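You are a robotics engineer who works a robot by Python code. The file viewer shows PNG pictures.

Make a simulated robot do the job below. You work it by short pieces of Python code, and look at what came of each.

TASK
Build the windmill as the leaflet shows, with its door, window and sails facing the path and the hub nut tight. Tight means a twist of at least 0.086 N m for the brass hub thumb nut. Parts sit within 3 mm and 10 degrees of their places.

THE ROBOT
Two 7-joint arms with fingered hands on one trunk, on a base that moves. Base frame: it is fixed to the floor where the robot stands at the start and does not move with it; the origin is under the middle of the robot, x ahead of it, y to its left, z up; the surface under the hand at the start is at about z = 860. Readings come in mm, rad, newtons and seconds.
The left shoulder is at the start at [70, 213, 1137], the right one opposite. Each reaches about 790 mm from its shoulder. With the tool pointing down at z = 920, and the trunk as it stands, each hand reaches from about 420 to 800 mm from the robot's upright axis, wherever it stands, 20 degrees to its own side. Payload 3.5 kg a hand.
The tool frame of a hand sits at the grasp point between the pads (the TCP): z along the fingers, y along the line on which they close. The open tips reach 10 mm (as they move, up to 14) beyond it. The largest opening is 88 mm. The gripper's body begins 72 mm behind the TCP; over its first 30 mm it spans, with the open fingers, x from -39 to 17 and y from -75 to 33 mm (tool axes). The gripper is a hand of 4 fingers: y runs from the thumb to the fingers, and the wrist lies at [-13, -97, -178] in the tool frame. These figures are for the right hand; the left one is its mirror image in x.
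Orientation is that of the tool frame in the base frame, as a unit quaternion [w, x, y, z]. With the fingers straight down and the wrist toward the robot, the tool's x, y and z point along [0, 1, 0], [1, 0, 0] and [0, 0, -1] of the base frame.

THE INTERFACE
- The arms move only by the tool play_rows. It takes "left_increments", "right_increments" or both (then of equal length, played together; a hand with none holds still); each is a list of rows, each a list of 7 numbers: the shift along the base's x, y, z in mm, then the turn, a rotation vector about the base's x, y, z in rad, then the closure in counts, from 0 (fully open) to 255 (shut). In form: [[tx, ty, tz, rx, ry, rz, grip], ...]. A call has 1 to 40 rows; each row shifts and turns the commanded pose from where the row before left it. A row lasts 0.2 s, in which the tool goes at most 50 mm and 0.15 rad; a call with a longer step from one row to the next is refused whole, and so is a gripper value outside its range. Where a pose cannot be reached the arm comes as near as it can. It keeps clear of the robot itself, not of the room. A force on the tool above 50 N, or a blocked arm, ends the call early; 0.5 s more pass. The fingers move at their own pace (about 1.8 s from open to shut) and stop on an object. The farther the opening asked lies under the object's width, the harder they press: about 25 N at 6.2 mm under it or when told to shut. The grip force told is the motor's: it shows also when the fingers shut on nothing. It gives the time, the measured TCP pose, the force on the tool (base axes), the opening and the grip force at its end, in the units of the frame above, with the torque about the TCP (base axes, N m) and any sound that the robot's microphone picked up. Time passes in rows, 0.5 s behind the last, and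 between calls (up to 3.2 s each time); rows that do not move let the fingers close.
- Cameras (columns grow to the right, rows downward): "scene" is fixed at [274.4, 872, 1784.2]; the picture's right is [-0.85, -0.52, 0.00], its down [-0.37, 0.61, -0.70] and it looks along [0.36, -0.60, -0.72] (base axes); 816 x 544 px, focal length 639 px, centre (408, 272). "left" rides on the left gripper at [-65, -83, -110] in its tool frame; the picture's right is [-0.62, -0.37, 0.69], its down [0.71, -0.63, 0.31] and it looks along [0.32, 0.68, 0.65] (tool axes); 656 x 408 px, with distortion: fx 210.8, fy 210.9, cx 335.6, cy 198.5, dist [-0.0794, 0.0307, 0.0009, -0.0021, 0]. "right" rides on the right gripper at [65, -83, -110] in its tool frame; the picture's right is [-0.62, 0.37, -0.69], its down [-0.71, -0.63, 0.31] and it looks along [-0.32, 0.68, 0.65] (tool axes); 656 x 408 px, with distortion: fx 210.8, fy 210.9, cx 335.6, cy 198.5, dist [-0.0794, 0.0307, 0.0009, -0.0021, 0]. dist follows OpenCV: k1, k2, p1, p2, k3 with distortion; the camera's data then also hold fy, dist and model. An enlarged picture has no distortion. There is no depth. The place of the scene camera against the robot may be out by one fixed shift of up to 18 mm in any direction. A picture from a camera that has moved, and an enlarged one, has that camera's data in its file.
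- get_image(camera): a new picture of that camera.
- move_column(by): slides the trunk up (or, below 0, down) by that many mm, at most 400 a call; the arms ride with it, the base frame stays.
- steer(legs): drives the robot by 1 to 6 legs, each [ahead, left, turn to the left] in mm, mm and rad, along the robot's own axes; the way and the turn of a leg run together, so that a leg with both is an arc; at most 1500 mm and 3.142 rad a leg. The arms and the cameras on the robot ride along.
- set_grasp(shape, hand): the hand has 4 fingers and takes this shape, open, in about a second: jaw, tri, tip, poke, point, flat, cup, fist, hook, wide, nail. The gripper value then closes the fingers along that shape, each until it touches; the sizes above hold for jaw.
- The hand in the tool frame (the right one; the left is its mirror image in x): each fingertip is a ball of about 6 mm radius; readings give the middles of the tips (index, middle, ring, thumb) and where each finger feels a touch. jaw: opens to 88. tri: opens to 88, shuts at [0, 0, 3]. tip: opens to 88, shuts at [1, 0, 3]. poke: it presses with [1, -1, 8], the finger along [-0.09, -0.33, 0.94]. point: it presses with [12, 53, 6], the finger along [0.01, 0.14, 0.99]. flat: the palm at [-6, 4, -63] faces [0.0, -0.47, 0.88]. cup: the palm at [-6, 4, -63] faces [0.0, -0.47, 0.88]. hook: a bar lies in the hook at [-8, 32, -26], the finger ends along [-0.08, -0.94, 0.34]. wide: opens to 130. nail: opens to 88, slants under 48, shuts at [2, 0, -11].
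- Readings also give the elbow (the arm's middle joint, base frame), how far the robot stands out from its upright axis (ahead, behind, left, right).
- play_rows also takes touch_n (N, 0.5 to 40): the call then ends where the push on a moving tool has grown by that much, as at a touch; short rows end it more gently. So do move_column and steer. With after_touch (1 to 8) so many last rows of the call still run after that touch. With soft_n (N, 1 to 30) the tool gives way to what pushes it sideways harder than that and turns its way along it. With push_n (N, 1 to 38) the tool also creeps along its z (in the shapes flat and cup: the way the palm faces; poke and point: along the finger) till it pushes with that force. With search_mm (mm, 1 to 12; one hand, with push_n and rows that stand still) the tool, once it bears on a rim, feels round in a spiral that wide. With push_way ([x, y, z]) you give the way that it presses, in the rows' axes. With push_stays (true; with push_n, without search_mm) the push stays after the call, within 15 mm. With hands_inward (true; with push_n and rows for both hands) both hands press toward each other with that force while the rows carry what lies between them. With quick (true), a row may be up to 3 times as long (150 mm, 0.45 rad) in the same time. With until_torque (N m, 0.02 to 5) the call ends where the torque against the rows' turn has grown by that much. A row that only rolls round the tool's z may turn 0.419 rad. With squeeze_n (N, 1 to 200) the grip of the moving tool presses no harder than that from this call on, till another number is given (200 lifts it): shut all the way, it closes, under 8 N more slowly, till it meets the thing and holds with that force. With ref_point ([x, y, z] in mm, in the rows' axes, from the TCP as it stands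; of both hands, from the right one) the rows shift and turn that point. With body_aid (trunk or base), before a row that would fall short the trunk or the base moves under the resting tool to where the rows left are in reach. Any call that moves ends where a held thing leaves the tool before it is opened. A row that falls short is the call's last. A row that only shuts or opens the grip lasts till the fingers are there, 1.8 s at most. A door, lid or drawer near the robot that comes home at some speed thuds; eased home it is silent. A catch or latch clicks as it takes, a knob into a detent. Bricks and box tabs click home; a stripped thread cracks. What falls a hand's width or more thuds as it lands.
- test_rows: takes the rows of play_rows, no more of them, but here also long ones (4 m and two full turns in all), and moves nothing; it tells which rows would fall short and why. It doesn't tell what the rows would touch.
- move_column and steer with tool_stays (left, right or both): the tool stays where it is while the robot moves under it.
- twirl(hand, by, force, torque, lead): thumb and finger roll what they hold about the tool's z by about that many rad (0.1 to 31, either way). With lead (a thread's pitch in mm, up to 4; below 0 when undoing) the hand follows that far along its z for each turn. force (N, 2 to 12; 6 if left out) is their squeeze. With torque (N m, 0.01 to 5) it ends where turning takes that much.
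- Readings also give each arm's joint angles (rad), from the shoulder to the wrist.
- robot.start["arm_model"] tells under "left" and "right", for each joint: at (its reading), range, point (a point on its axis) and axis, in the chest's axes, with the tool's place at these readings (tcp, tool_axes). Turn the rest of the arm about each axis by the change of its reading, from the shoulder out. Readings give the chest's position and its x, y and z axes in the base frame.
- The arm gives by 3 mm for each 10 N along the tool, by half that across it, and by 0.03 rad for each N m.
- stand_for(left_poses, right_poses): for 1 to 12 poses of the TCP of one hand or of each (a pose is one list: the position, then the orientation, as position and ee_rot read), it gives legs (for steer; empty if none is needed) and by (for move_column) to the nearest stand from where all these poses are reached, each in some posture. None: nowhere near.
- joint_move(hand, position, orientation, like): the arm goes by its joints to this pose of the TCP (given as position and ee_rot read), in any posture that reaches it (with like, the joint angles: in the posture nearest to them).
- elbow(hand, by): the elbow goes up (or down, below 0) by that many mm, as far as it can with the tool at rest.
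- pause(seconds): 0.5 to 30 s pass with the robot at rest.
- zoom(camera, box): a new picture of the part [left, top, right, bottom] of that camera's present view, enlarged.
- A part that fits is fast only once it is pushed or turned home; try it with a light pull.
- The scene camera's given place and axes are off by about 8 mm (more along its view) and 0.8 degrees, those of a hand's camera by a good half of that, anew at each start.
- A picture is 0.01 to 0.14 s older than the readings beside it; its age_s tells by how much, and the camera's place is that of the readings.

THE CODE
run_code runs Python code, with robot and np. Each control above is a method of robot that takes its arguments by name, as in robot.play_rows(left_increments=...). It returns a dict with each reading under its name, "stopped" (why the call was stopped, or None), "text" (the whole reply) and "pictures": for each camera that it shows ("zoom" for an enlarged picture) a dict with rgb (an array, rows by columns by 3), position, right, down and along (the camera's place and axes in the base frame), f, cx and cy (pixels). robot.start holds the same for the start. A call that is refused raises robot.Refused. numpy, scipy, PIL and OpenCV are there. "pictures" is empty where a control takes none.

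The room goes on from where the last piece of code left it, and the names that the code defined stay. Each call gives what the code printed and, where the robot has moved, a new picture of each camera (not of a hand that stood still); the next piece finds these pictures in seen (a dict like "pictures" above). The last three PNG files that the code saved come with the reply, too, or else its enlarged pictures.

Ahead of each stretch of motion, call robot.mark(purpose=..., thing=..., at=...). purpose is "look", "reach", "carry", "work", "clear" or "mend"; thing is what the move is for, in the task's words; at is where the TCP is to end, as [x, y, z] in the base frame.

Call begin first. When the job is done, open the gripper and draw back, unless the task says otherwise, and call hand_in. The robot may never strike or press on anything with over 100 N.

Request:
begin()

```text
The code runs in /workdir/runs/start0.
time: 0.0
left_position: [481.5, 292.7, 1198.3]
left_ee_rot: [0.0, 0.708, 0.707, 0.0]
left_contact_force: [0.3, 0.3, 0.6]
left_wrist_torque: [-0.03, 0.01, 0.02]
left_gripper_width: 87.4
left_grip_force: 0.0
left_shape: jaw
left_fingertips: [[-5.3, 49.3, 1.8], [9.5, 50.2, 3.1], [22.6, 50.1, -0.2], [-0.4, -49.9, 0.9]]
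left_joint angles: [2.889, 0.77, 0.805, 1.724, 1.239, -0.417, -0.728]
left_elbow: [146.4, 402.2, 1350.7]
right_position: [554.3, -97.8, 1205.2]
right_ee_rot: [-0.001, 0.707, 0.707, -0.002]
right_contact_force: [0.8, -0.4, 1.0]
right_wrist_torque: [0.0, -0.01, 0.04]
right_gripper_width: 87.6
right_grip_force: 0.1
right_shape: jaw
right_fingertips: [[5.2, 49.3, 2.0], [-9.2, 49.7, 3.5], [-22.7, 49.5, 0.6], [-0.2, -50.3, 1.4]]
right_joint angles: [2.665, 0.183, 0.867, 1.389, 1.037, -0.538, -0.374]
right_elbow: [222.0, -244.2, 1390.8]
trunk travel left (down, up): [-700.0, 140.0]
robot x, y, heading: [-0.7, 2.6, 0.002]
stands out: [617.0, 265.0, 483.0, 318.0]
chest position: [1.3, 1.0, 1137.7]
chest axes: [[1.0, 0.0, -0.0027], [0.0, 1.0, -0.0009], [0.0027, 0.0009, 1.0]]
at 0 s; pictures: scene, right, left
```

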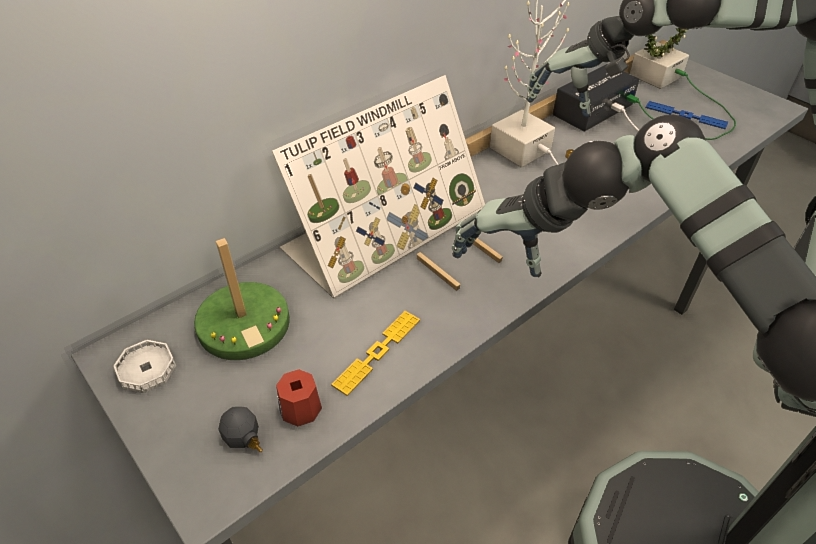

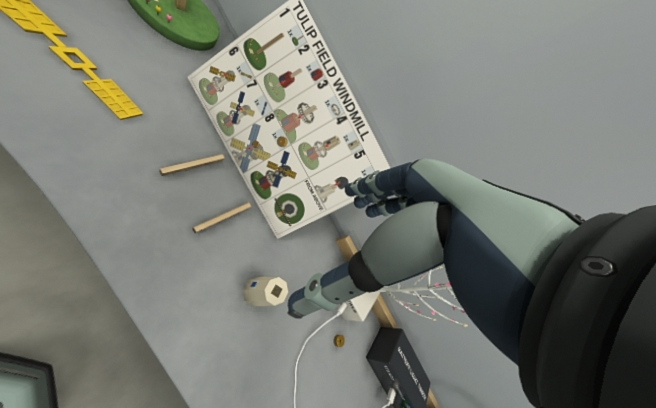

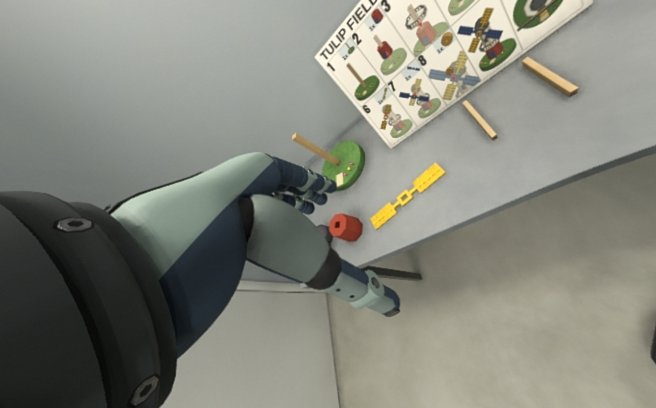

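```python
from PIL import Image
import cv2
def sv(p,name):
    Image.fromarray(np.asarray(p['rgb'] if isinstance(p,dict) else p).astype(np.uint8)).save(name)
r=robot.zoom(camera='scene',box=[270,65,500,300])
print(r.keys()); print(r['text'])
z=r['pictures']['zoom']; print({k:v for k,v in z.items() if k!='rgb'}, z['rgb'].shape)
sv(z,'z1.png')
r=robot.zoom(camera='right',box=[180,0,400,245])
sv(r['pictures']['zoom'],'z2.png')
r=robot.zoom(camera='left',box=[310,0,600,160])
sv(r['pictures']['zoom'],'z3.png')
print(robot.start.keys())
print({k:{kk:vv for kk,vv in v.items() if kk!='rgb'} for k,v in robot.start['pictures'].items()})
print(robot.start['arm_model'])
```

```text
dict_keys(['stopped', 'text', '2.31 times; it has an f, cx and cy of its own', 'pictures'])
2.31 times; it has an f, cx and cy of its own
{'position': array([ 274.4,  872. , 1784.2]), 'right': array([-0.8534, -0.5213,  0.    ]), 'down': array([-0.3732,  0.6109, -0.6982]), 'along': array([ 0.364 , -0.5959, -0.7159]), 'f': 1478.7, 'cx': 461.2, 'cy': 479.2, 'age_s': 0.034} (544, 816, 3)
dict_keys(['stopped', 'text', 'time', 'left_position', 'left_ee_rot', 'left_contact_force', 'left_wrist_torque', 'left_gripper_width', 'left_grip_force', 'left_shape', 'left_fingertips', 'left_joint angles', 'left_elbow', 'right_position', 'right_ee_rot', 'right_contact_force', 'right_wrist_torque', 'right_gripper_width', 'right_grip_force', 'right_shape', 'right_fingertips', 'right_joint angles', 'right_elbow', 'trunk travel left (down, up)', 'robot x, y, heading', 'stands out', 'chest position', 'chest axes', 'pictures', 'arm_model'])
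{'scene': {'position': array([ 274.4,  872. , 1784.2]), 'right': array([-0.8534, -0.5213,  0.    ]), 'down': array([-0.3732,  0.6109, -0.6982]), 'along': array([ 0.364 , -0.5959, -0.7159]), 'f': 638.8, 'cx': 408.0, 'cy': 272.0, 'age_s': 0.034}, 'right': {'position': array([ 471.6,  -31.3, 1316.6]), 'right': array([ 0.3698, -0.619 ,  0.6929]), 'down': array([-0.6306, -0.7149, -0.3022]), 'along': array([ 0.6824, -0.3252, -0.6546]), 'f': 210.8, 'cx': 335.6, 'cy': 198.5, 'fy': 210.9, 'dist': array([-0.0794,  0.0307,  0.0009, -0.0021,  0.    ]), 'model': 'radial', 'age_s': 0.046}, 'left': {'position': array([ 397.2,  224.1, 1308.9]), 'right': array([-0.3689, -0.6204, -0.6922]), 'down': array([-0.6305,  0.7141, -0.3041]), 'along': array([ 0.6829,  0.3242, -0.6546]), 'f': 210.8, 'cx': 335.6, 'cy': 198.5, 'fy': 210.9, 'dist': array([-0.0794,  0.0307,  0.0009, -0.0021,  0.    ]), 'model': 'radial', 'age_s': 0.044}}
{'left': {'at': [2.88817, 0.77004, 0.80512, 1.72456, 1.24006, -0.41713, -0.7285], 'range': [[-1.15192, 2.96706], [-0.40143, 2.56563], [-2.56563, 2.56563], [0.03491, 2.51327], [-1.46608, 1.46608], [-2.00713, 2.00713], [-3.00197, 3.00197]], 'point': [[66.9, 144.4, 0.5], [66.9, 211.9, 0.5], [82.7, 273.5, 62.2], [142.5, 402.2, 215.0], [319.3, 282.7, 281.4], [376.8, 302.3, 242.0], [410.0, 302.3, 198.2]], 'axis': [[0.0, -1.0, -0.0009], [-0.9687, -0.0002, 0.2481], [-0.1781, -0.6955, -0.6961], [0.5787, 0.4981, -0.6457], [0.2978, 0.608, 0.7359], [0.53, -0.7465, 0.4023], [-0.6052, -0.0008, 0.796]], 'slides': [False, False, False, False, False, False, False], 'tcp': [474.4, 289.9, 64.6], 'tool_axes': [[-0.0001, 1.0, 0.0009], [1.0, 0.0001, 0.0043], [0.0043, 0.0009, -1.0]]}, 'right': {'at': [2.66494, 0.18256, 0.8683, 1.38911, 1.0362, -0.53774, -0.37437], 'range': [[-1.15192, 2.96706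], [-0.40143, 2.56563], [-2.56563, 2.56563], [0.03491, 2.51327], [-1.46608, 1.46608], [-2.00713, 2.00713], [-3.00197, 3.00197]], 'point': [[66.9, -146.4, 0.2], [66.9, -213.9, 0.2], [106.7, -230.0, 77.6], [217.8, -246.0, 253.4], [384.3, -98.8, 276.9], [449.4, -112.3, 248.3], [482.7, -112.2, 204.5]], 'axis': [[0.0, -1.0, -0.0009], [0.8897, 0.0004, -0.4564], [0.4489, -0.1823, 0.8748], [-0.6255, 0.635, 0.4533], [-0.3262, 0.3149, -0.8913], [-0.2911, -0.9305, -0.2222], [0.6053, 0.0007, -0.796]], 'slides': [False, False, False, False, False, False, False], 'tcp': [547.0, -99.5, 70.9], 'tool_axes': [[0.0, 1.0, 0.0009], [1.0, 0.0, 0.0043], [0.0043, 0.0009, -1.0]]}}
at 0 s; pictures: z1.png, z2.png, z3.png
```

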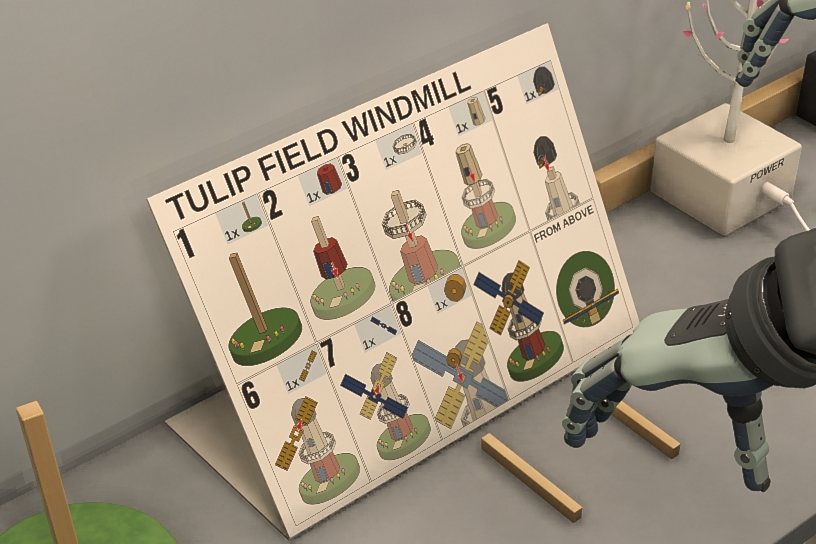

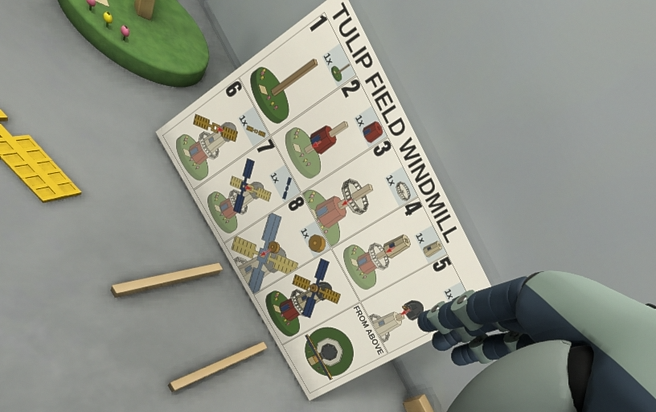

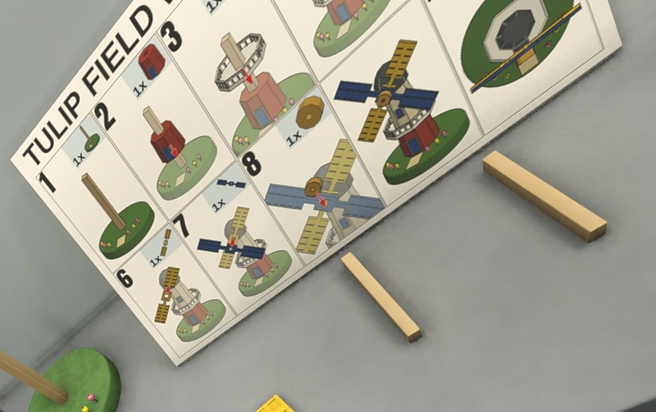

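```python
def zm(cam,box,name=None):
    r=robot.zoom(camera=cam,box=[float(b) for b in box])
    z=r['pictures']['zoom']
    if name: sv(z,name)
    return z
a=zm('scene',[280,125,416,216],'z1.png')
a=zm('scene',[365,85,501,176],'z2.png')
a=zm('scene',[300,195,436,286],'z3.png')
```

```text
at 0 s; pictures: z1.png, z2.png, z3.png
```

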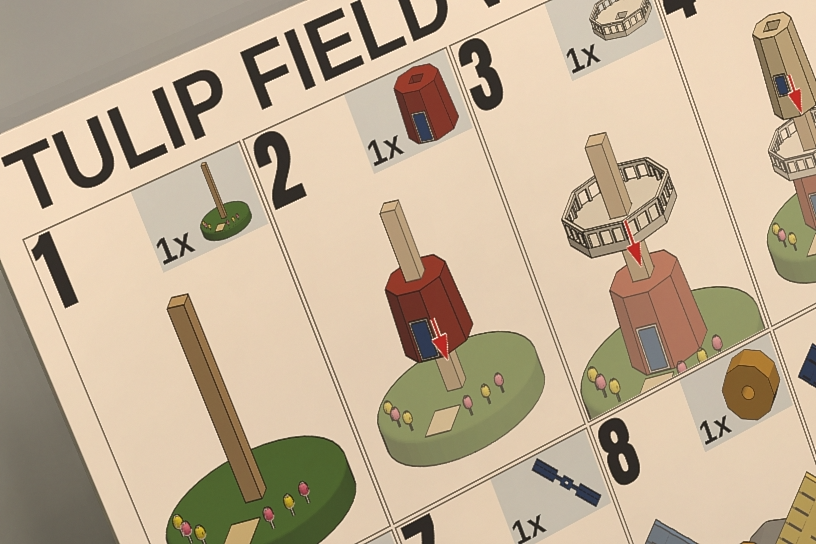

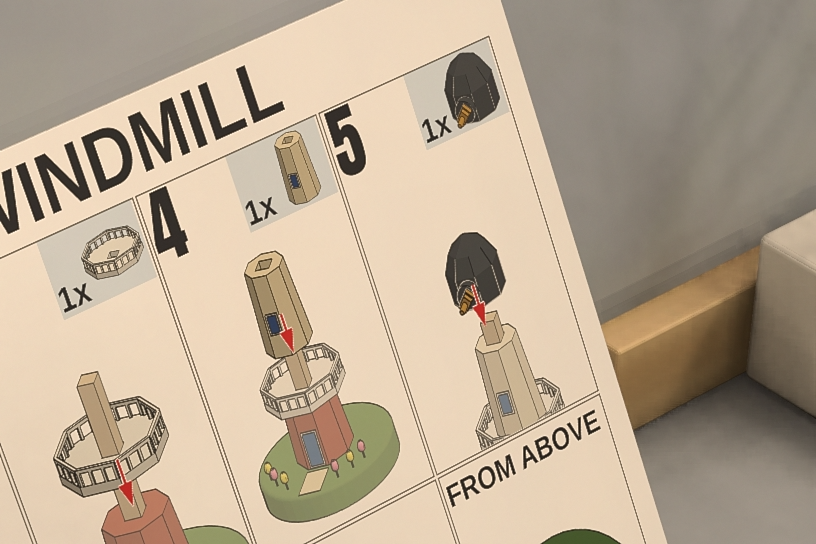

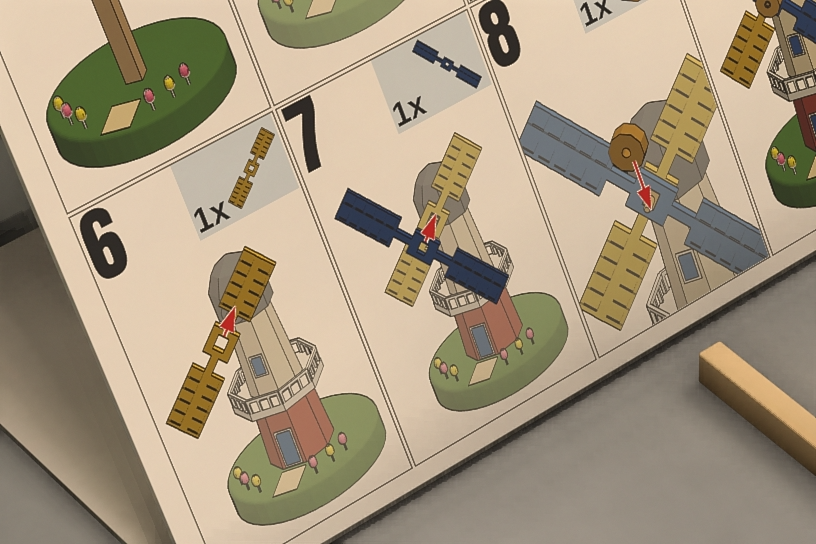

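```python
a=zm('scene',[370,160,506,251],'z1.png')
a=zm('scene',[100,230,330,383],'z2.png')
a=zm('scene',[200,345,350,465],'z3.png')
```

```text
at 0 s; pictures: z1.png, z2.png, z3.png
```

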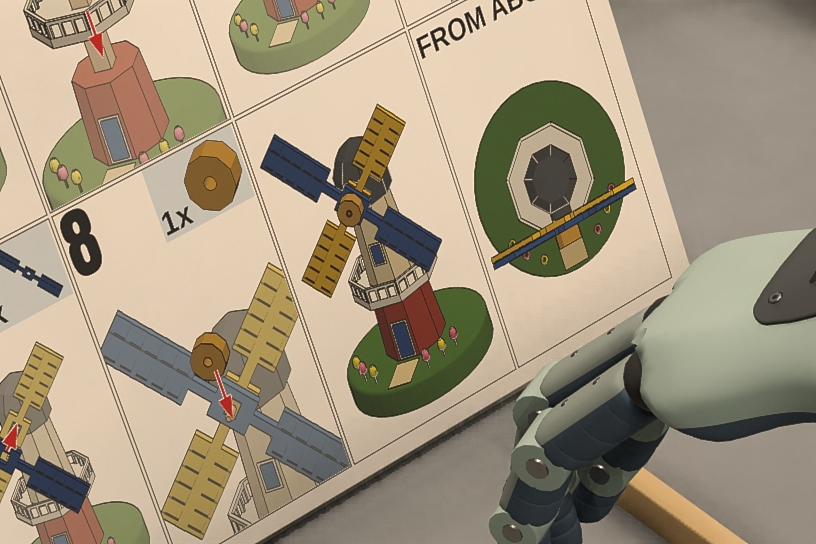

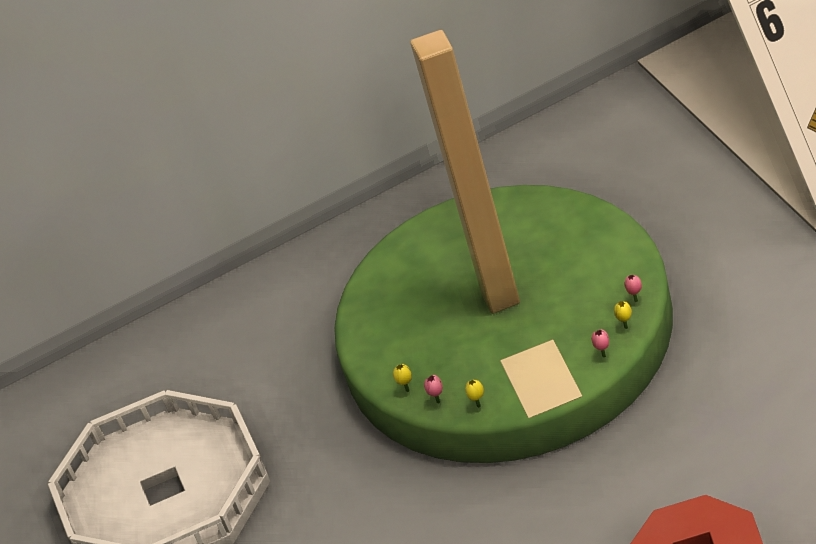

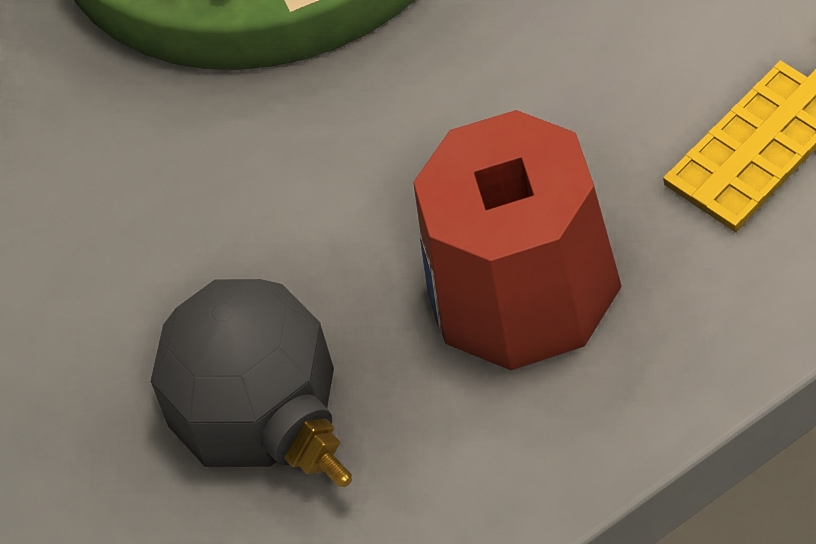

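```python
a=zm('scene',[480,30,816,254],'z1.png')
a=zm('right',[220,250,440,400],'z2.png')
a=zm('scene',[310,290,446,400],'z3.png')
```

```text
at 0 s; pictures: z1.png, z2.png, z3.png
```

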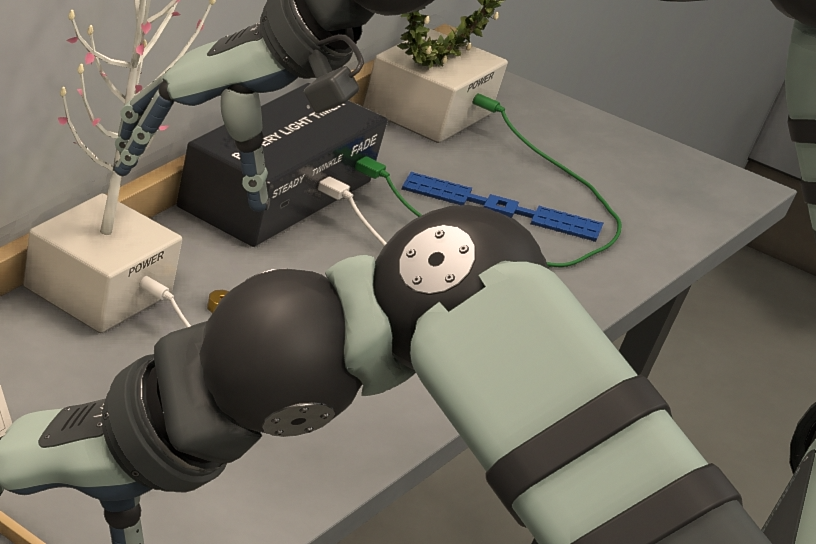

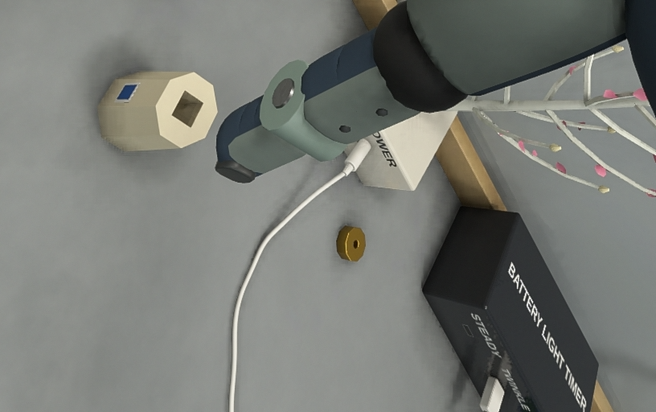

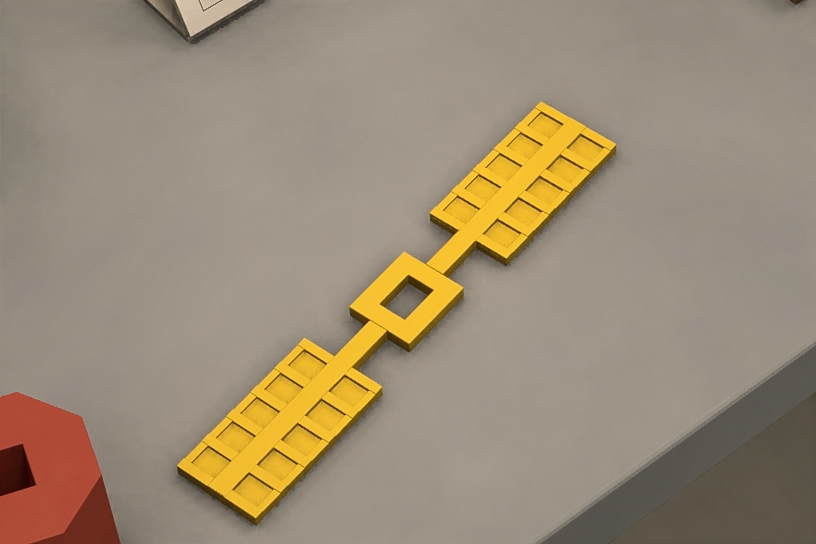

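```python
from scipy.spatial.transform import Rotation as Rot
np.set_printoptions(precision=2,suppress=True,linewidth=160)
def camR(p):
    R=np.array([p['right'],p['down'],p['along']],float).T
    U,S,Vt=np.linalg.svd(R); return U@Vt
def ray(p,u,v):
    fx=p['f']; fy=p.get('fy',fx)
    if 'dist' in p and p['dist'] is not None:
        K=np.array([[fx,0,p['cx']],[0,fy,p['cy']],[0,0,1]])
        x,y=cv2.undistortPointsIter(np.array([[[u,v]]],float),K,np.array(p['dist'],float),None,None,(3,100,1e-9))[0,0]
    else:
        x,y=(u-p['cx'])/fx,(v-p['cy'])/fy
    d=camR(p)@np.array([x,y,1.]); return np.array(p['position'],float),d/np.linalg.norm(d)
def onz(p,u,v,z):
    o,d=ray(p,u,v); return o+d*(z-o[2])/d[2]
def proj(p,X):
    X=np.atleast_2d(np.array(X,float)); c=(X-p['position'])@camR(p)
    fx=p['f']; fy=p.get('fy',fx)
    if 'dist' in p and p['dist'] is not None:
        K=np.array([[fx,0,p['cx']],[0,fy,p['cy']],[0,0,1]])
        return cv2.projectPoints(c,np.zeros(3),np.zeros(3),K,np.array(p['dist'],float))[0][:,0]
    return np.c_[fx*c[:,0]/c[:,2]+p['cx'],fy*c[:,1]/c[:,2]+p['cy']]
def tri(obs):
    A=np.zeros((3,3));b=np.zeros(3);rs=[]
    for p,u,v in obs:
        o,d=ray(p,u,v);M=np.eye(3)-np.outer(d,d);A+=M;b+=M@o;rs.append((o,M))
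    X=np.linalg.solve(A,b); return X,[round(float(np.linalg.norm(M@(X-o))),1) for o,M in rs]
S0=robot.start['pictures']['scene'];R0=robot.start['pictures']['right'];L0=robot.start['pictures']['left']
for n,(u,v,z) in dict(base=(241,315,880),gallery=(145,367,862),red=(299,405,860),cap=(239,432,860),ysail=(378,350,862),ys1=(338,388,862),ys2=(413,315,862),bsail=(686,114,862),bs1=(647,105,862),bs2=(727,124,862),nut=(569,153,866),bar1a=(420,256,870),bar1b=(459,285,870),bar2b=(501,257,870),
   tabc1=(70,351,860),tabe=(205,542,860),tabe2=(805,109,860),leaf1=(334,296,860),leaf2=(488,216,860),tree=(523,143,860)).items():
    print(n,onz(S0,u,v,z))
print('R',onz(R0,339,341,866),onz(R0,258,292,860))
print(tri([(S0,459,285),(R0,161,171),(L0,494,136)]))
print(tri([(S0,501,257),(R0,194,229),(L0,574,90)]))
print(tri([(S0,378,350),(R0,71,57),(L0,405,198)]))
print(tri([(S0,222,242),(L0,295,136)]))
print(tri([(S0,296,385),(L0,337,225)]))
```

```text
base [940.45 376.03 880.  ]
gallery [1016.71  545.31  862.  ]
red [737.86 464.53 860.  ]
cap [789.3  555.63 860.  ]
ysail [687.06 300.15 862.  ]
ys1 [700.9  403.83 862.  ]
ys2 [675.95 196.48 862.  ]
bsail [ 418.54 -781.35  862.  ]
bs1 [ 520.38 -771.7   862.  ]
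bs2 [ 314.82 -788.51  862.  ]
nut [ 616.75 -446.27  866.  ]
bar1a [742.1   59.17 870.  ]
bar1b [635.34  89.33 870.  ]
bar2b [599.18 -24.71 870.  ]
tabc1 [1160.73  590.35  860.  ]
tabe [710.84 714.78 860.  ]
tabe2 [ 152.1  -976.92  860.  ]
leaf1 [833.34 233.73 860.  ]
leaf2 [ 683.54 -136.95  860.  ]
tree [ 733.72 -435.14  860.  ]
R [ 603.67 -471.9   866.  ] [ 583.68 -212.12  860.  ]
(array([637.04,  77.66, 864.33]), [5.5, 5.4, 9.7])
(array([597.75, -36.6 , 866.07]), [7.1, 4.1, 10.5])
(array([689.28, 292.3 , 856.44]), [3.9, 7.0, 9.3])
(array([ 953.08,  362.24, 1052.63]), [3.5, 3.5])
(array([741.1 , 458.8 , 909.51]), [0.3, 0.3])
at 0 s; pictures: none, as the robot has not moved
```

```python
Z={}
Z['post']=zm('scene',[165,232,301,323],'z1.png')
Z['gal']=zm('scene',[80,322,216,413],'z2.png')
Z['capred']=zm('scene',[200,365,336,456],'z3.png')
for k in Z: print({kk:vv for kk,vv in Z[k].items() if kk!='rgb'})
a=zm('right',[230,258,340,326]); print({kk:vv for kk,vv in a.items() if kk!='rgb'},a['rgb'].shape)
```

```text
{'position': array([ 274.4,  872. , 1784.2]), 'right': array([-0.85, -0.52,  0.  ]), 'down': array([-0.37,  0.61, -0.7 ]), 'along': array([ 0.36, -0.6 , -0.72]), 'f': 3818.5, 'cx': 1454.2, 'cy': 239.1, 'age_s': 0.034}
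{'position': array([ 274.4,  872. , 1784.2]), 'right': array([-0.85, -0.52,  0.  ]), 'down': array([-0.37,  0.61, -0.7 ]), 'along': array([ 0.36, -0.6 , -0.72]), 'f': 3818.5, 'cx': 1962.3, 'cy': -298.9, 'age_s': 0.034}
{'position': array([ 274.4,  872. , 1784.2]), 'right': array([-0.85, -0.52,  0.  ]), 'down': array([-0.37,  0.61, -0.7 ]), 'along': array([ 0.36, -0.6 , -0.72]), 'f': 3818.5, 'cx': 1244.9, 'cy': -556.0, 'age_s': 0.034}
{'position': array([ 471.6,  -31.3, 1316.6]), 'right': array([ 0.37, -0.62,  0.69]), 'down': array([-0.63, -0.71, -0.3 ]), 'along': array([ 0.68, -0.33, -0.65]), 'f': 1200.7, 'cx': 625.4, 'cy': -340.6, 'age_s': 0.046} (412, 656, 3)
at 0 s; pictures: z1.png, z2.png, z3.png
```

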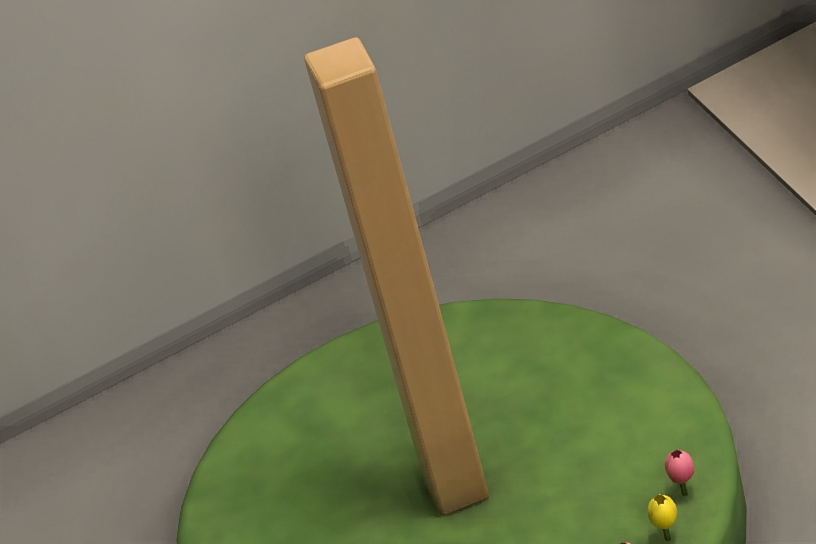

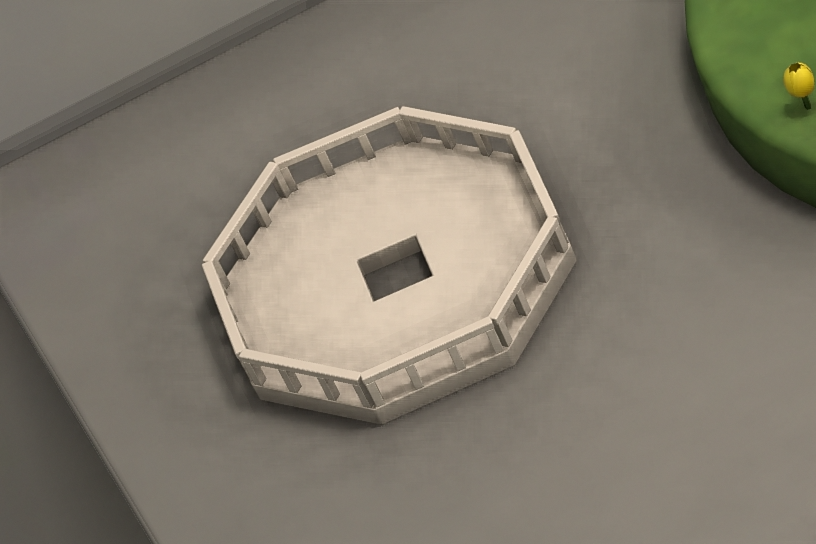

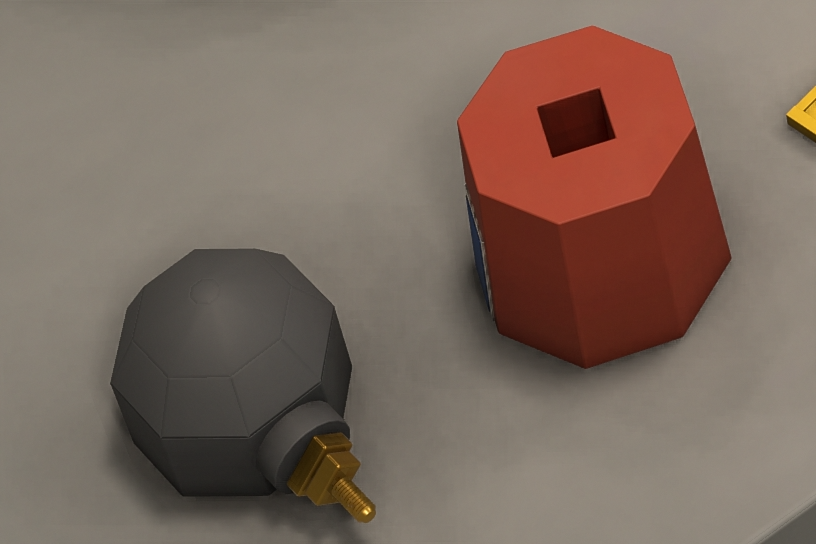

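```python
from scipy.optimize import least_squares
def ngon(c,af,yaw,z,n=8):
    R=af/2/np.cos(np.pi/n); a=yaw+np.pi/n+np.arange(n)*2*np.pi/n
    return np.c_[c[0]+R*np.cos(a),c[1]+R*np.sin(a),np.full(n,z)]
def nn(p,X,pts):
    q=proj(p,X); out=[]
    for t in pts:
        d=q-np.array(t); out+=list(d[np.argmin((d**2).sum(1))])
    return out
red_top=[(594,26),(671,55),(695,125),(650,196),(559,224),(479,194),(458,122),(505,52)]
red_hole=[(538,107),(600,88),(616,138),(553,157)]
red_bot=[(731,260),(685,336),(587,368),(499,333)]
def fit_red(p):
    f=lambda x: nn(p,ngon(x[:2],x[3],x[2],860+x[5]),red_top)+nn(p,ngon(x[:2],x[4],x[2],860),red_bot)+nn(p,ngon(x[:2],x[6],x[2],860+x[5],4),red_hole)
    s=least_squares(f,[740,462,-0.3,60,70,60,17]); return s.x,np.degrees(s.x[2]),np.std(s.fun)
print('red',fit_red(Z['capred']))
gal_top=[(401,107),(517,128),(558,216),(494,319),(361,378),(238,354),(203,262),(274,161)]
gal_bot=[(576,257),(513,368),(382,424),(258,398)]
gal_hole=[(358,261),(416,235),(433,275),(374,301)]
def fit_gal(p):
    f=lambda x: nn(p,ngon(x[:2],x[3],x[2],860+x[4]),gal_top)+nn(p,ngon(x[:2],x[3],x[2],860),gal_bot)+nn(p,ngon(x[:2],x[6],x[2],860+x[5],4),gal_hole)
    s=least_squares(f,[1012,545,-0.3,95,20,7,17]); return s.x,np.degrees(s.x[2]),np.std(s.fun)
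print('gal',fit_gal(Z['gal']))
Z['base']=zm('scene',[175,272,311,363],'z1.png')
post_top=[(305,55),(359,37),(376,70),(323,89)]; post_bot=[(443,515),(489,498)]
def fit_post(p,zb):
    f=lambda x: nn(p,ngon(x[:2],x[3],x[2],x[4],4),post_top)+nn(p,ngon(x[:2],x[3],x[2],zb,4),post_bot)
    s=least_squares(f,[940,376,-0.3,15,1050]); return s.x,np.degrees(s.x[2]),np.std(s.fun)
print('post',fit_post(Z['post'],882))
Z['ut']=zm('right',[225,260,335,328],'z2.png')
Z['nut']=zm('right',[290,310,400,378],'z3.png')
```

```text
red (array([731.6 , 467.03,  -0.65,  58.82,  65.99,  65.07,  17.09]), np.float64(-37.37490604662274), np.float64(0.8358152503614894))
gal (array([1011.64,  546.04,   -0.46,   91.79,   21.34,    7.07,   17.1 ]), np.float64(-26.60404620962703), np.float64(1.3661730486969321))
post (array([ 939.46,  374.11,   -0.54,   15.13, 1062.81]), np.float64(-30.89907568817785), np.float64(1.5675202357845344))
at 0 s; pictures: z1.png, z2.png, z3.png
```

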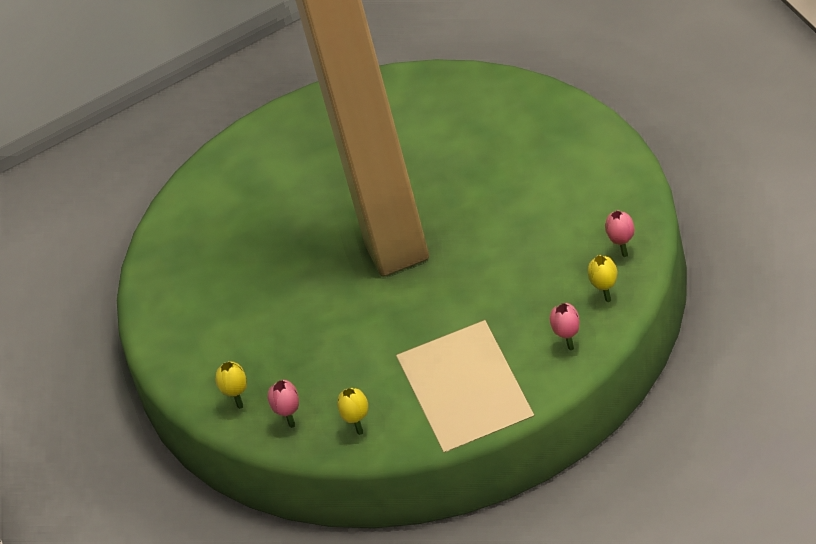

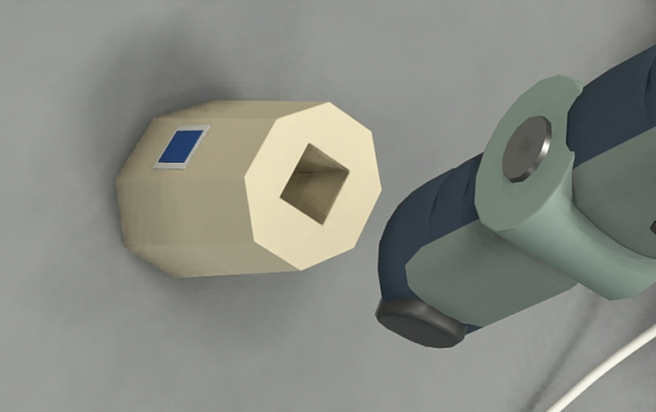

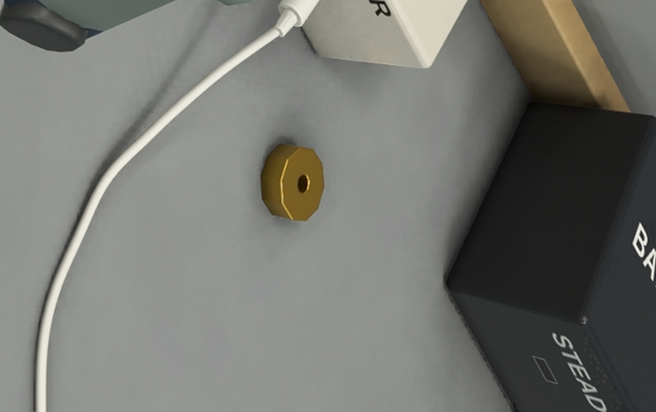

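```python
p=Z['base']
path=[(397,355),(486,321),(534,414),(444,452)]
P=np.array([onz(p,u,v,882) for u,v in path]);print(P, 'ctr',P.mean(0))
d=(P[2]+P[3]-P[0]-P[1]); print('path heading',np.degrees(np.arctan2(d[1],d[0])), np.linalg.norm(d)/2, np.linalg.norm(P[0]-P[1]))
d=P[1]-P[0]+P[2]-P[3];print(np.degrees(np.arctan2(d[1],d[0])))
# disc
def circ(c,R,z,n=720):
    a=np.arange(n)*2*np.pi/n; return np.c_[c[0]+R*np.cos(a),c[1]+R*np.sin(a),np.full(n,z)]
topd=[(440,60),(560,84),(640,143),(300,84),(200,149),(135,235),(118,305)]
botd=[(360,528),(250,509),(170,450),(500,503),(600,447),(670,357)]
f=lambda x: nn(p,circ(x[:2],x[2],860+x[3]),topd)+nn(p,circ(x[:2],x[2],860),botd)
s=least_squares(f,[940,374,85,22],diff_step=1e-3);print(s.x,np.std(s.fun))
p=Z['ut']
ut_top=[(329,101),(371,131),(382,190),(354,248),(300,270),(254,241),(244,179),(276,121)]
ut_hole=[(310,142),(350,171),(323,225),(280,196)]
ut_bot=[(155,118),(117,181),(124,246),(176,278)]
f=lambda x: nn(p,ngon(x[:2],x[3],x[2],860+x[5]),ut_top)+nn(p,ngon(x[:2],x[4],x[2],860),ut_bot)+nn(p,ngon(x[:2],x[6],x[2],860+x[5],4),ut_hole)
best=min((least_squares(f,[584,-212,y,42,52,h,17]) for y in np.radians([-40,-20,0,20,40]) for h in (70,90)),key=lambda s:s.cost);print('ut',best.x,np.degrees(best.x[2]),np.std(best.fun))
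print('window',onz(p,181,147,860+30)-np.r_[best.x[:2],0])
p=Z['nut']
for q in [(302,183),(283,143),(302,221),(324,184),(280,184)]: print(onz(p,*q,872))
print(onz(p,261,180,860))
Z['ys']=zm('scene',[310,295,446,402],'z1.png')
Z['bs']=zm('scene',[620,70,756,161],'z2.png')
```

```text
[[912.45 406.46 882.  ]
 [898.27 382.23 882.  ]
 [862.28 402.24 882.  ]
 [875.7  427.08 882.  ]] ctr [887.17 404.5  882.  ]
path heading 150.80993360135807 41.659668807049314 28.06747085484297
-119.34972319280945
[936.26 378.62  84.83  23.46] 1.6817064129990178
ut [ 583.15 -208.26    0.08   44.86   53.93   85.26   17.54] 4.399662273450362 0.9013719175371767
window [ -0.7   23.94 890.  ]
[ 604.93 -472.35  872.  ]
[ 612.96 -453.76  872.  ]
[ 592.76 -479.36  872.  ]
[ 610.4  -485.65  872.  ]
[ 598.99 -459.82  872.  ]
[ 598.87 -459.65  860.  ]
at 0 s; pictures: z1.png, z2.png
```

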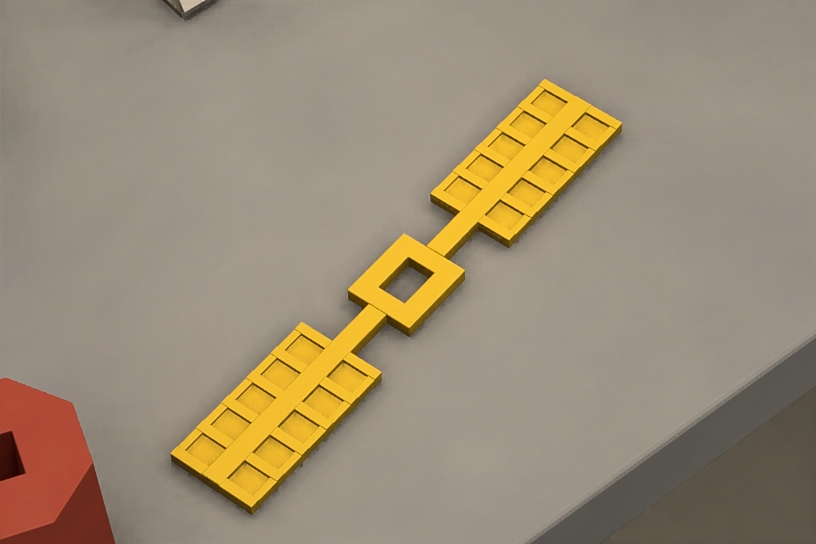

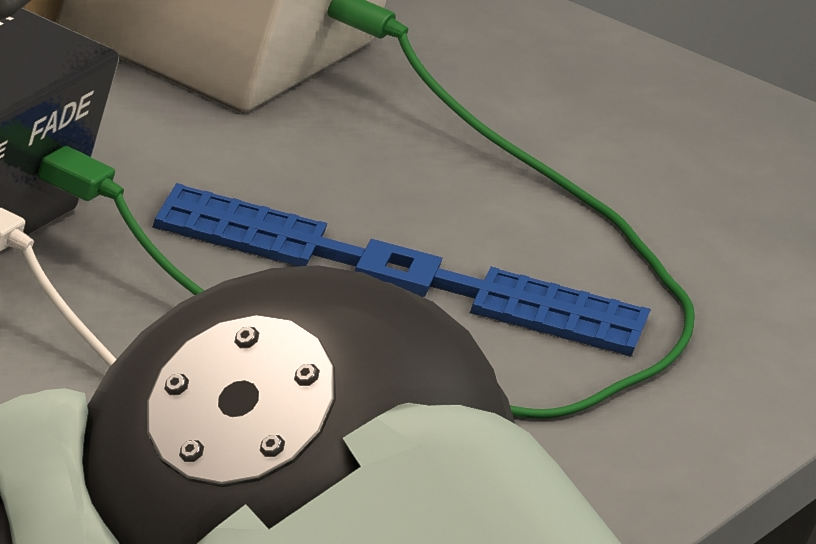

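```python
AM=robot.start['arm_model']
def fk(h,q,full=False):
    m=AM[h];R=np.eye(3);t=np.zeros(3);pts=[];axs=[]
    for i in range(7):
        a=np.array(m['axis'][i]);a=a/np.linalg.norm(a);p=np.array(m['point'][i])
        pts.append(R@p+t);axs.append(R@a)
        th=q[i]-m['at'][i];K=np.array([[0,-a[2],a[1]],[a[2],0,-a[0]],[-a[1],a[0],0]])
        Ri=np.eye(3)+np.sin(th)*K+(1-np.cos(th))*K@K
        t=R@(p-Ri@p)+t;R=R@Ri
    P=R@np.array(m['tcp'])+t;T=R@np.array(m['tool_axes']).T
    return (P,T,np.array(pts),np.array(axs)) if full else (P,T)
def Rz(a): return Rot.from_euler('z',a,degrees=True).as_matrix()
def ik(h,P,T,q0,stand=(0,0,0,1137.7),iters=60,center=0.3):
    Rs=Rz(stand[2]);Pc=Rs.T@(np.array(P)-[stand[0],stand[1],stand[3]]);Tc=Rs.T@T
    lo,hi=np.array(AM[h]['range']).T;q=np.array(q0,float);mid=(lo+hi)/2
    for it in range(iters):
        p,t,pts,axs=fk(h,q,True)
        e=np.r_[(Pc-p)/300,Rot.from_matrix(Tc@t.T).as_rotvec()]
        J=np.r_[np.cross(axs,p-pts).T/300,axs.T]
        Jp=J.T@np.linalg.inv(J@J.T+1e-3*np.eye(6))
        g=-center*((q-mid)/(hi-lo)*2)**5*(it<iters-12)
        dq=Jp@e+(np.eye(7)-Jp@J)@g
        n=np.abs(dq).max()
        if n>0.3:dq*=0.3/n
        q=np.clip(q+dq,lo,hi)
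    p,t,pts,axs=fk(h,q,True)
    err=np.linalg.norm(Pc-p)+300*np.linalg.norm(Rot.from_matrix(Tc@t.T).as_rotvec())
    mar=np.minimum(q-lo,hi-q).min()
    W=(Rs@pts.T).T+[stand[0],stand[1],stand[3]]
    return q,err,mar,W
def cup(h,phi,th):
    f,t=np.radians([phi,th]);z=np.array([np.cos(f)*np.cos(t),np.sin(f)*np.cos(t),-np.sin(t)]);u=np.array([np.cos(f)*np.sin(t),np.sin(f)*np.sin(t),np.cos(t)])
    x=u if h=='right' else -u
    return np.array([x,np.cross(z,x),z]).T
def down(yh):
    a=np.radians(yh);y=np.array([np.cos(a),np.sin(a),0]);z=np.array([0,0,-1.]);return np.array([np.cross(y,z),y,z]).T
def horiz(psi,roll):
    # z horizontal at heading psi; y = down turned by roll toward the left (deg)
    a,r=np.radians([psi,roll]);z=np.array([np.cos(a),np.sin(a),0]);l=np.array([-np.sin(a),np.cos(a),0])
    y=np.array([0,0,-1.])*np.cos(r)+l*np.sin(r);return np.array([np.cross(y,z),y,z]).T
def q2R(q): return Rot.from_quat([q[1],q[2],q[3],q[0]]).as_matrix()
def R2q(R):
    q=Rot.from_matrix(R).as_quat();return [q[3],q[0],q[1],q[2]]
p=Z['ys']
ys_hub=[(405,233),(465,271),(409,329),(348,290)];ys_hole=[(409,257),(435,273),(405,303),(379,287)];ys_out=[(545,79),(622,123),(252,506),(171,455)]
for n,pts in (('hub',ys_hub),('hole',ys_hole),('out',ys_out)):
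    P=np.array([onz(p,u,v,866) for u,v in pts]);print(n,P.mean(0),np.linalg.norm(P-np.roll(P,1,0),axis=1))
d=P[2]+P[3]-P[0]-P[1];print('ys heading',np.degrees(np.arctan2(d[1],d[0])))
print('hub thick',onz(p,409,329,866),[onz(p,411,337,z) for z in (859,860,861)])
p=Z['bs']
for n,pts in (('hub',[(371,239),(442,258),(428,288),(357,268)]),('hole',[(391,253),(413,258),(408,271),(385,266)]),('out',[(178,183),(650,308),(633,349),(155,221)])):
    P=np.array([onz(p,u,v,866) for u,v in pts]);print(n,P.mean(0),np.linalg.norm(P-np.roll(P,1,0),axis=1))
d=P[0]+P[3]-P[2]-P[1];print('bs heading',np.degrees(np.arctan2(d[1],d[0])))
p=Z['capred']
# cap: 10-gon
cap_mid=[(111,384),(162,438),(247,436),(352,367),(322,384)]; cap_bot=[(184,496),(267,495),(133,443)]
cap_up=[(130,337),(168,378),(232,377),(281,339)]
f=lambda x: nn(p,ngon(x[:2],x[3],x[2],860+x[4],10),cap_mid[:3]+cap_mid[4:])+nn(p,ngon(x[:2],x[5],x[2],860,10),cap_bot)+nn(p,ngon(x[:2],x[6],x[2],860+x[7],10),cap_up)+list(proj(p,[x[0],x[1],860+x[8]])[0]-[205,291])
best=min((least_squares(f,[785,557,y,60,25,55,45,42,55]) for y in np.radians([-15,-5,5,15])),key=lambda s:s.cost);print('cap',best.x,np.degrees(best.x[2]),np.std(best.fun))
for z in (875,880,885): 
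    t=onz(p,368,515,z);d=t[:2]-best.x[:2];print(z,t,np.linalg.norm(d),np.degrees(np.arctan2(d[1],d[0])))
a=zm('scene',[215,400,275,460]);sv(cv2.resize(a['rgb'][:,136:680],None,fx=1.7,fy=1.7,interpolation=cv2.INTER_CUBIC),'z1.png');Z['cap']=a
```

```text
hub [685.43 303.14 866.  ] [31.81 27.63 31.61 27.76]
hole [685.49 302.91 866.  ] [16.7  11.8  16.63 11.71]
out [685.34 303.36 866.  ] [209.06  35.58 208.01  35.07]
ys heading 84.45339036889857
hub thick [673.18 320.39 866.  ] [array([673.73, 318.71, 859.  ]), array([673.29, 319.31, 860.  ]), array([672.86, 319.91, 861.  ])]
hub [ 416.61 -774.97  866.  ] [27.26 31.03 27.9  30.93]
hole [ 416.93 -775.89  866.  ] [12.14  9.45 11.91  9.81]
out [ 416.63 -774.36  866.  ] [ 37.39 206.26  36.97 206.4 ]
bs heading 1.4733536303877355
cap [783.11 558.8   -0.1   50.88  30.8   49.94  35.94  49.21  63.47] -5.6351320937846285 9.275494315161902
875 [728.42 568.04 875.  ] 55.46526484751847 170.4028308687573
880 [725.93 569.72 880.  ] 58.218863684899695 169.19037798485422
885 [723.43 571.39 885.  ] 60.996172705910126 168.08788010233775
at 0 s; pictures: z1.png
```

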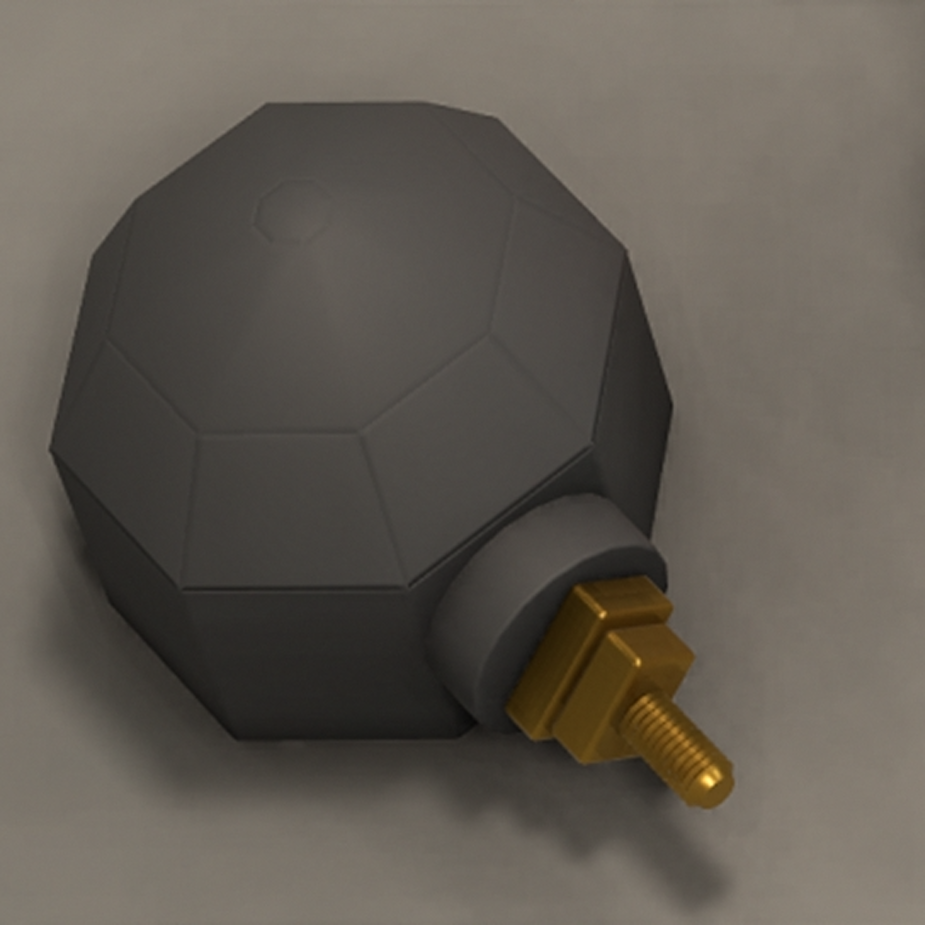

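```python
p=Z['cap']
cv=lambda L:[((u+.5)/1.7-.5+136,(v+.5)/1.7-.5) for u,v in L]
cap_mid=cv([(50,451),(183,589),(408,586),(593,444),(627,251),(497,119),(91,259)])
cap_up=cv([(106,339),(200,434),(360,432),(490,331),(517,198),(135,201),(266,103),(425,101)])
cap_bot=cv([(238,740),(463,738),(110,603),(672,405)])
apex=cv([(294,212)])[0]
f=lambda x: nn(p,ngon(x[:2],x[3],x[2],860+x[4]),cap_mid)+nn(p,ngon(x[:2],x[5],x[2],860),cap_bot)+nn(p,ngon(x[:2],x[6],x[2],860+x[7]),cap_up)+list(proj(p,[x[0],x[1],860+x[8]])[0]-apex)
best=min((least_squares(f,[785,557,y,55,30,55,40,45,55]) for y in np.radians([-20,-10,0,10,20])),key=lambda s:s.cost);print('cap',best.x,np.degrees(best.x[2]),np.std(best.fun))
cx=best.x
ay=cx[2]+np.pi; a_=np.array([np.cos(ay),np.sin(ay),0]); r_=np.cross([0,0,1],a_)  # r_: viewer's right seen from the front
def key(x,s,L,W,sx,sy):
    u=np.cos(x[1])*r_+np.sin(x[1])*np.array([0,0,1]);w=-np.sin(x[1])*r_+np.cos(x[1])*np.array([0,0,1])
    return np.array([cx[0],cx[1],860+x[0]])+a_*s+u*L/2*sx+w*W/2*sy
# x: h, ang, s0,s1,s2,s3, L1,W1,L2,W2
ob=[(2,6,7,1,1,(578,584)),(3,6,7,1,1,(604,620)),(3,6,7,1,-1,(672,609)),(2,6,7,1,-1,(645,575)),(2,6,7,-1,1,(506,711)),(3,6,7,-1,1,(538,741)),
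    (3,8,9,1,1,(611,630)),(4,8,9,1,1,(638,665)),(4,8,9,1,-1,(694,657)),(3,8,9,1,-1,(665,624)),(4,8,9,-1,1,(584,765))]
def f(x):
    r=[]
    for s,L,W,sx,sy,uv in ob: r+=list(proj(p,key(x,x[s],x[L],x[W],sx,sy))[0]-cv([uv])[0])
    r+=list(proj(p,key(x,x[5],0,0,0,0))[0]-cv([(714,789)])[0]);return r
s=least_squares(f,[18,0.78,35,41,47,60,16,11,11,9]);print(s.x,np.degrees(s.x[1]),np.std(s.fun),'axle heading',np.degrees(ay))
```

```text
cap [786.34 554.89  -0.22  55.12  30.16  55.22  38.77  46.19  56.35] -12.731578306212196 1.0562043645543868
[14.78  0.78 35.77 41.13 46.64 59.25 15.52  9.94 12.47  8.04] 44.940017390174276 1.0351127788450845 axle heading 167.2684216937878
at 0 s; pictures: none, as the robot has not moved
```

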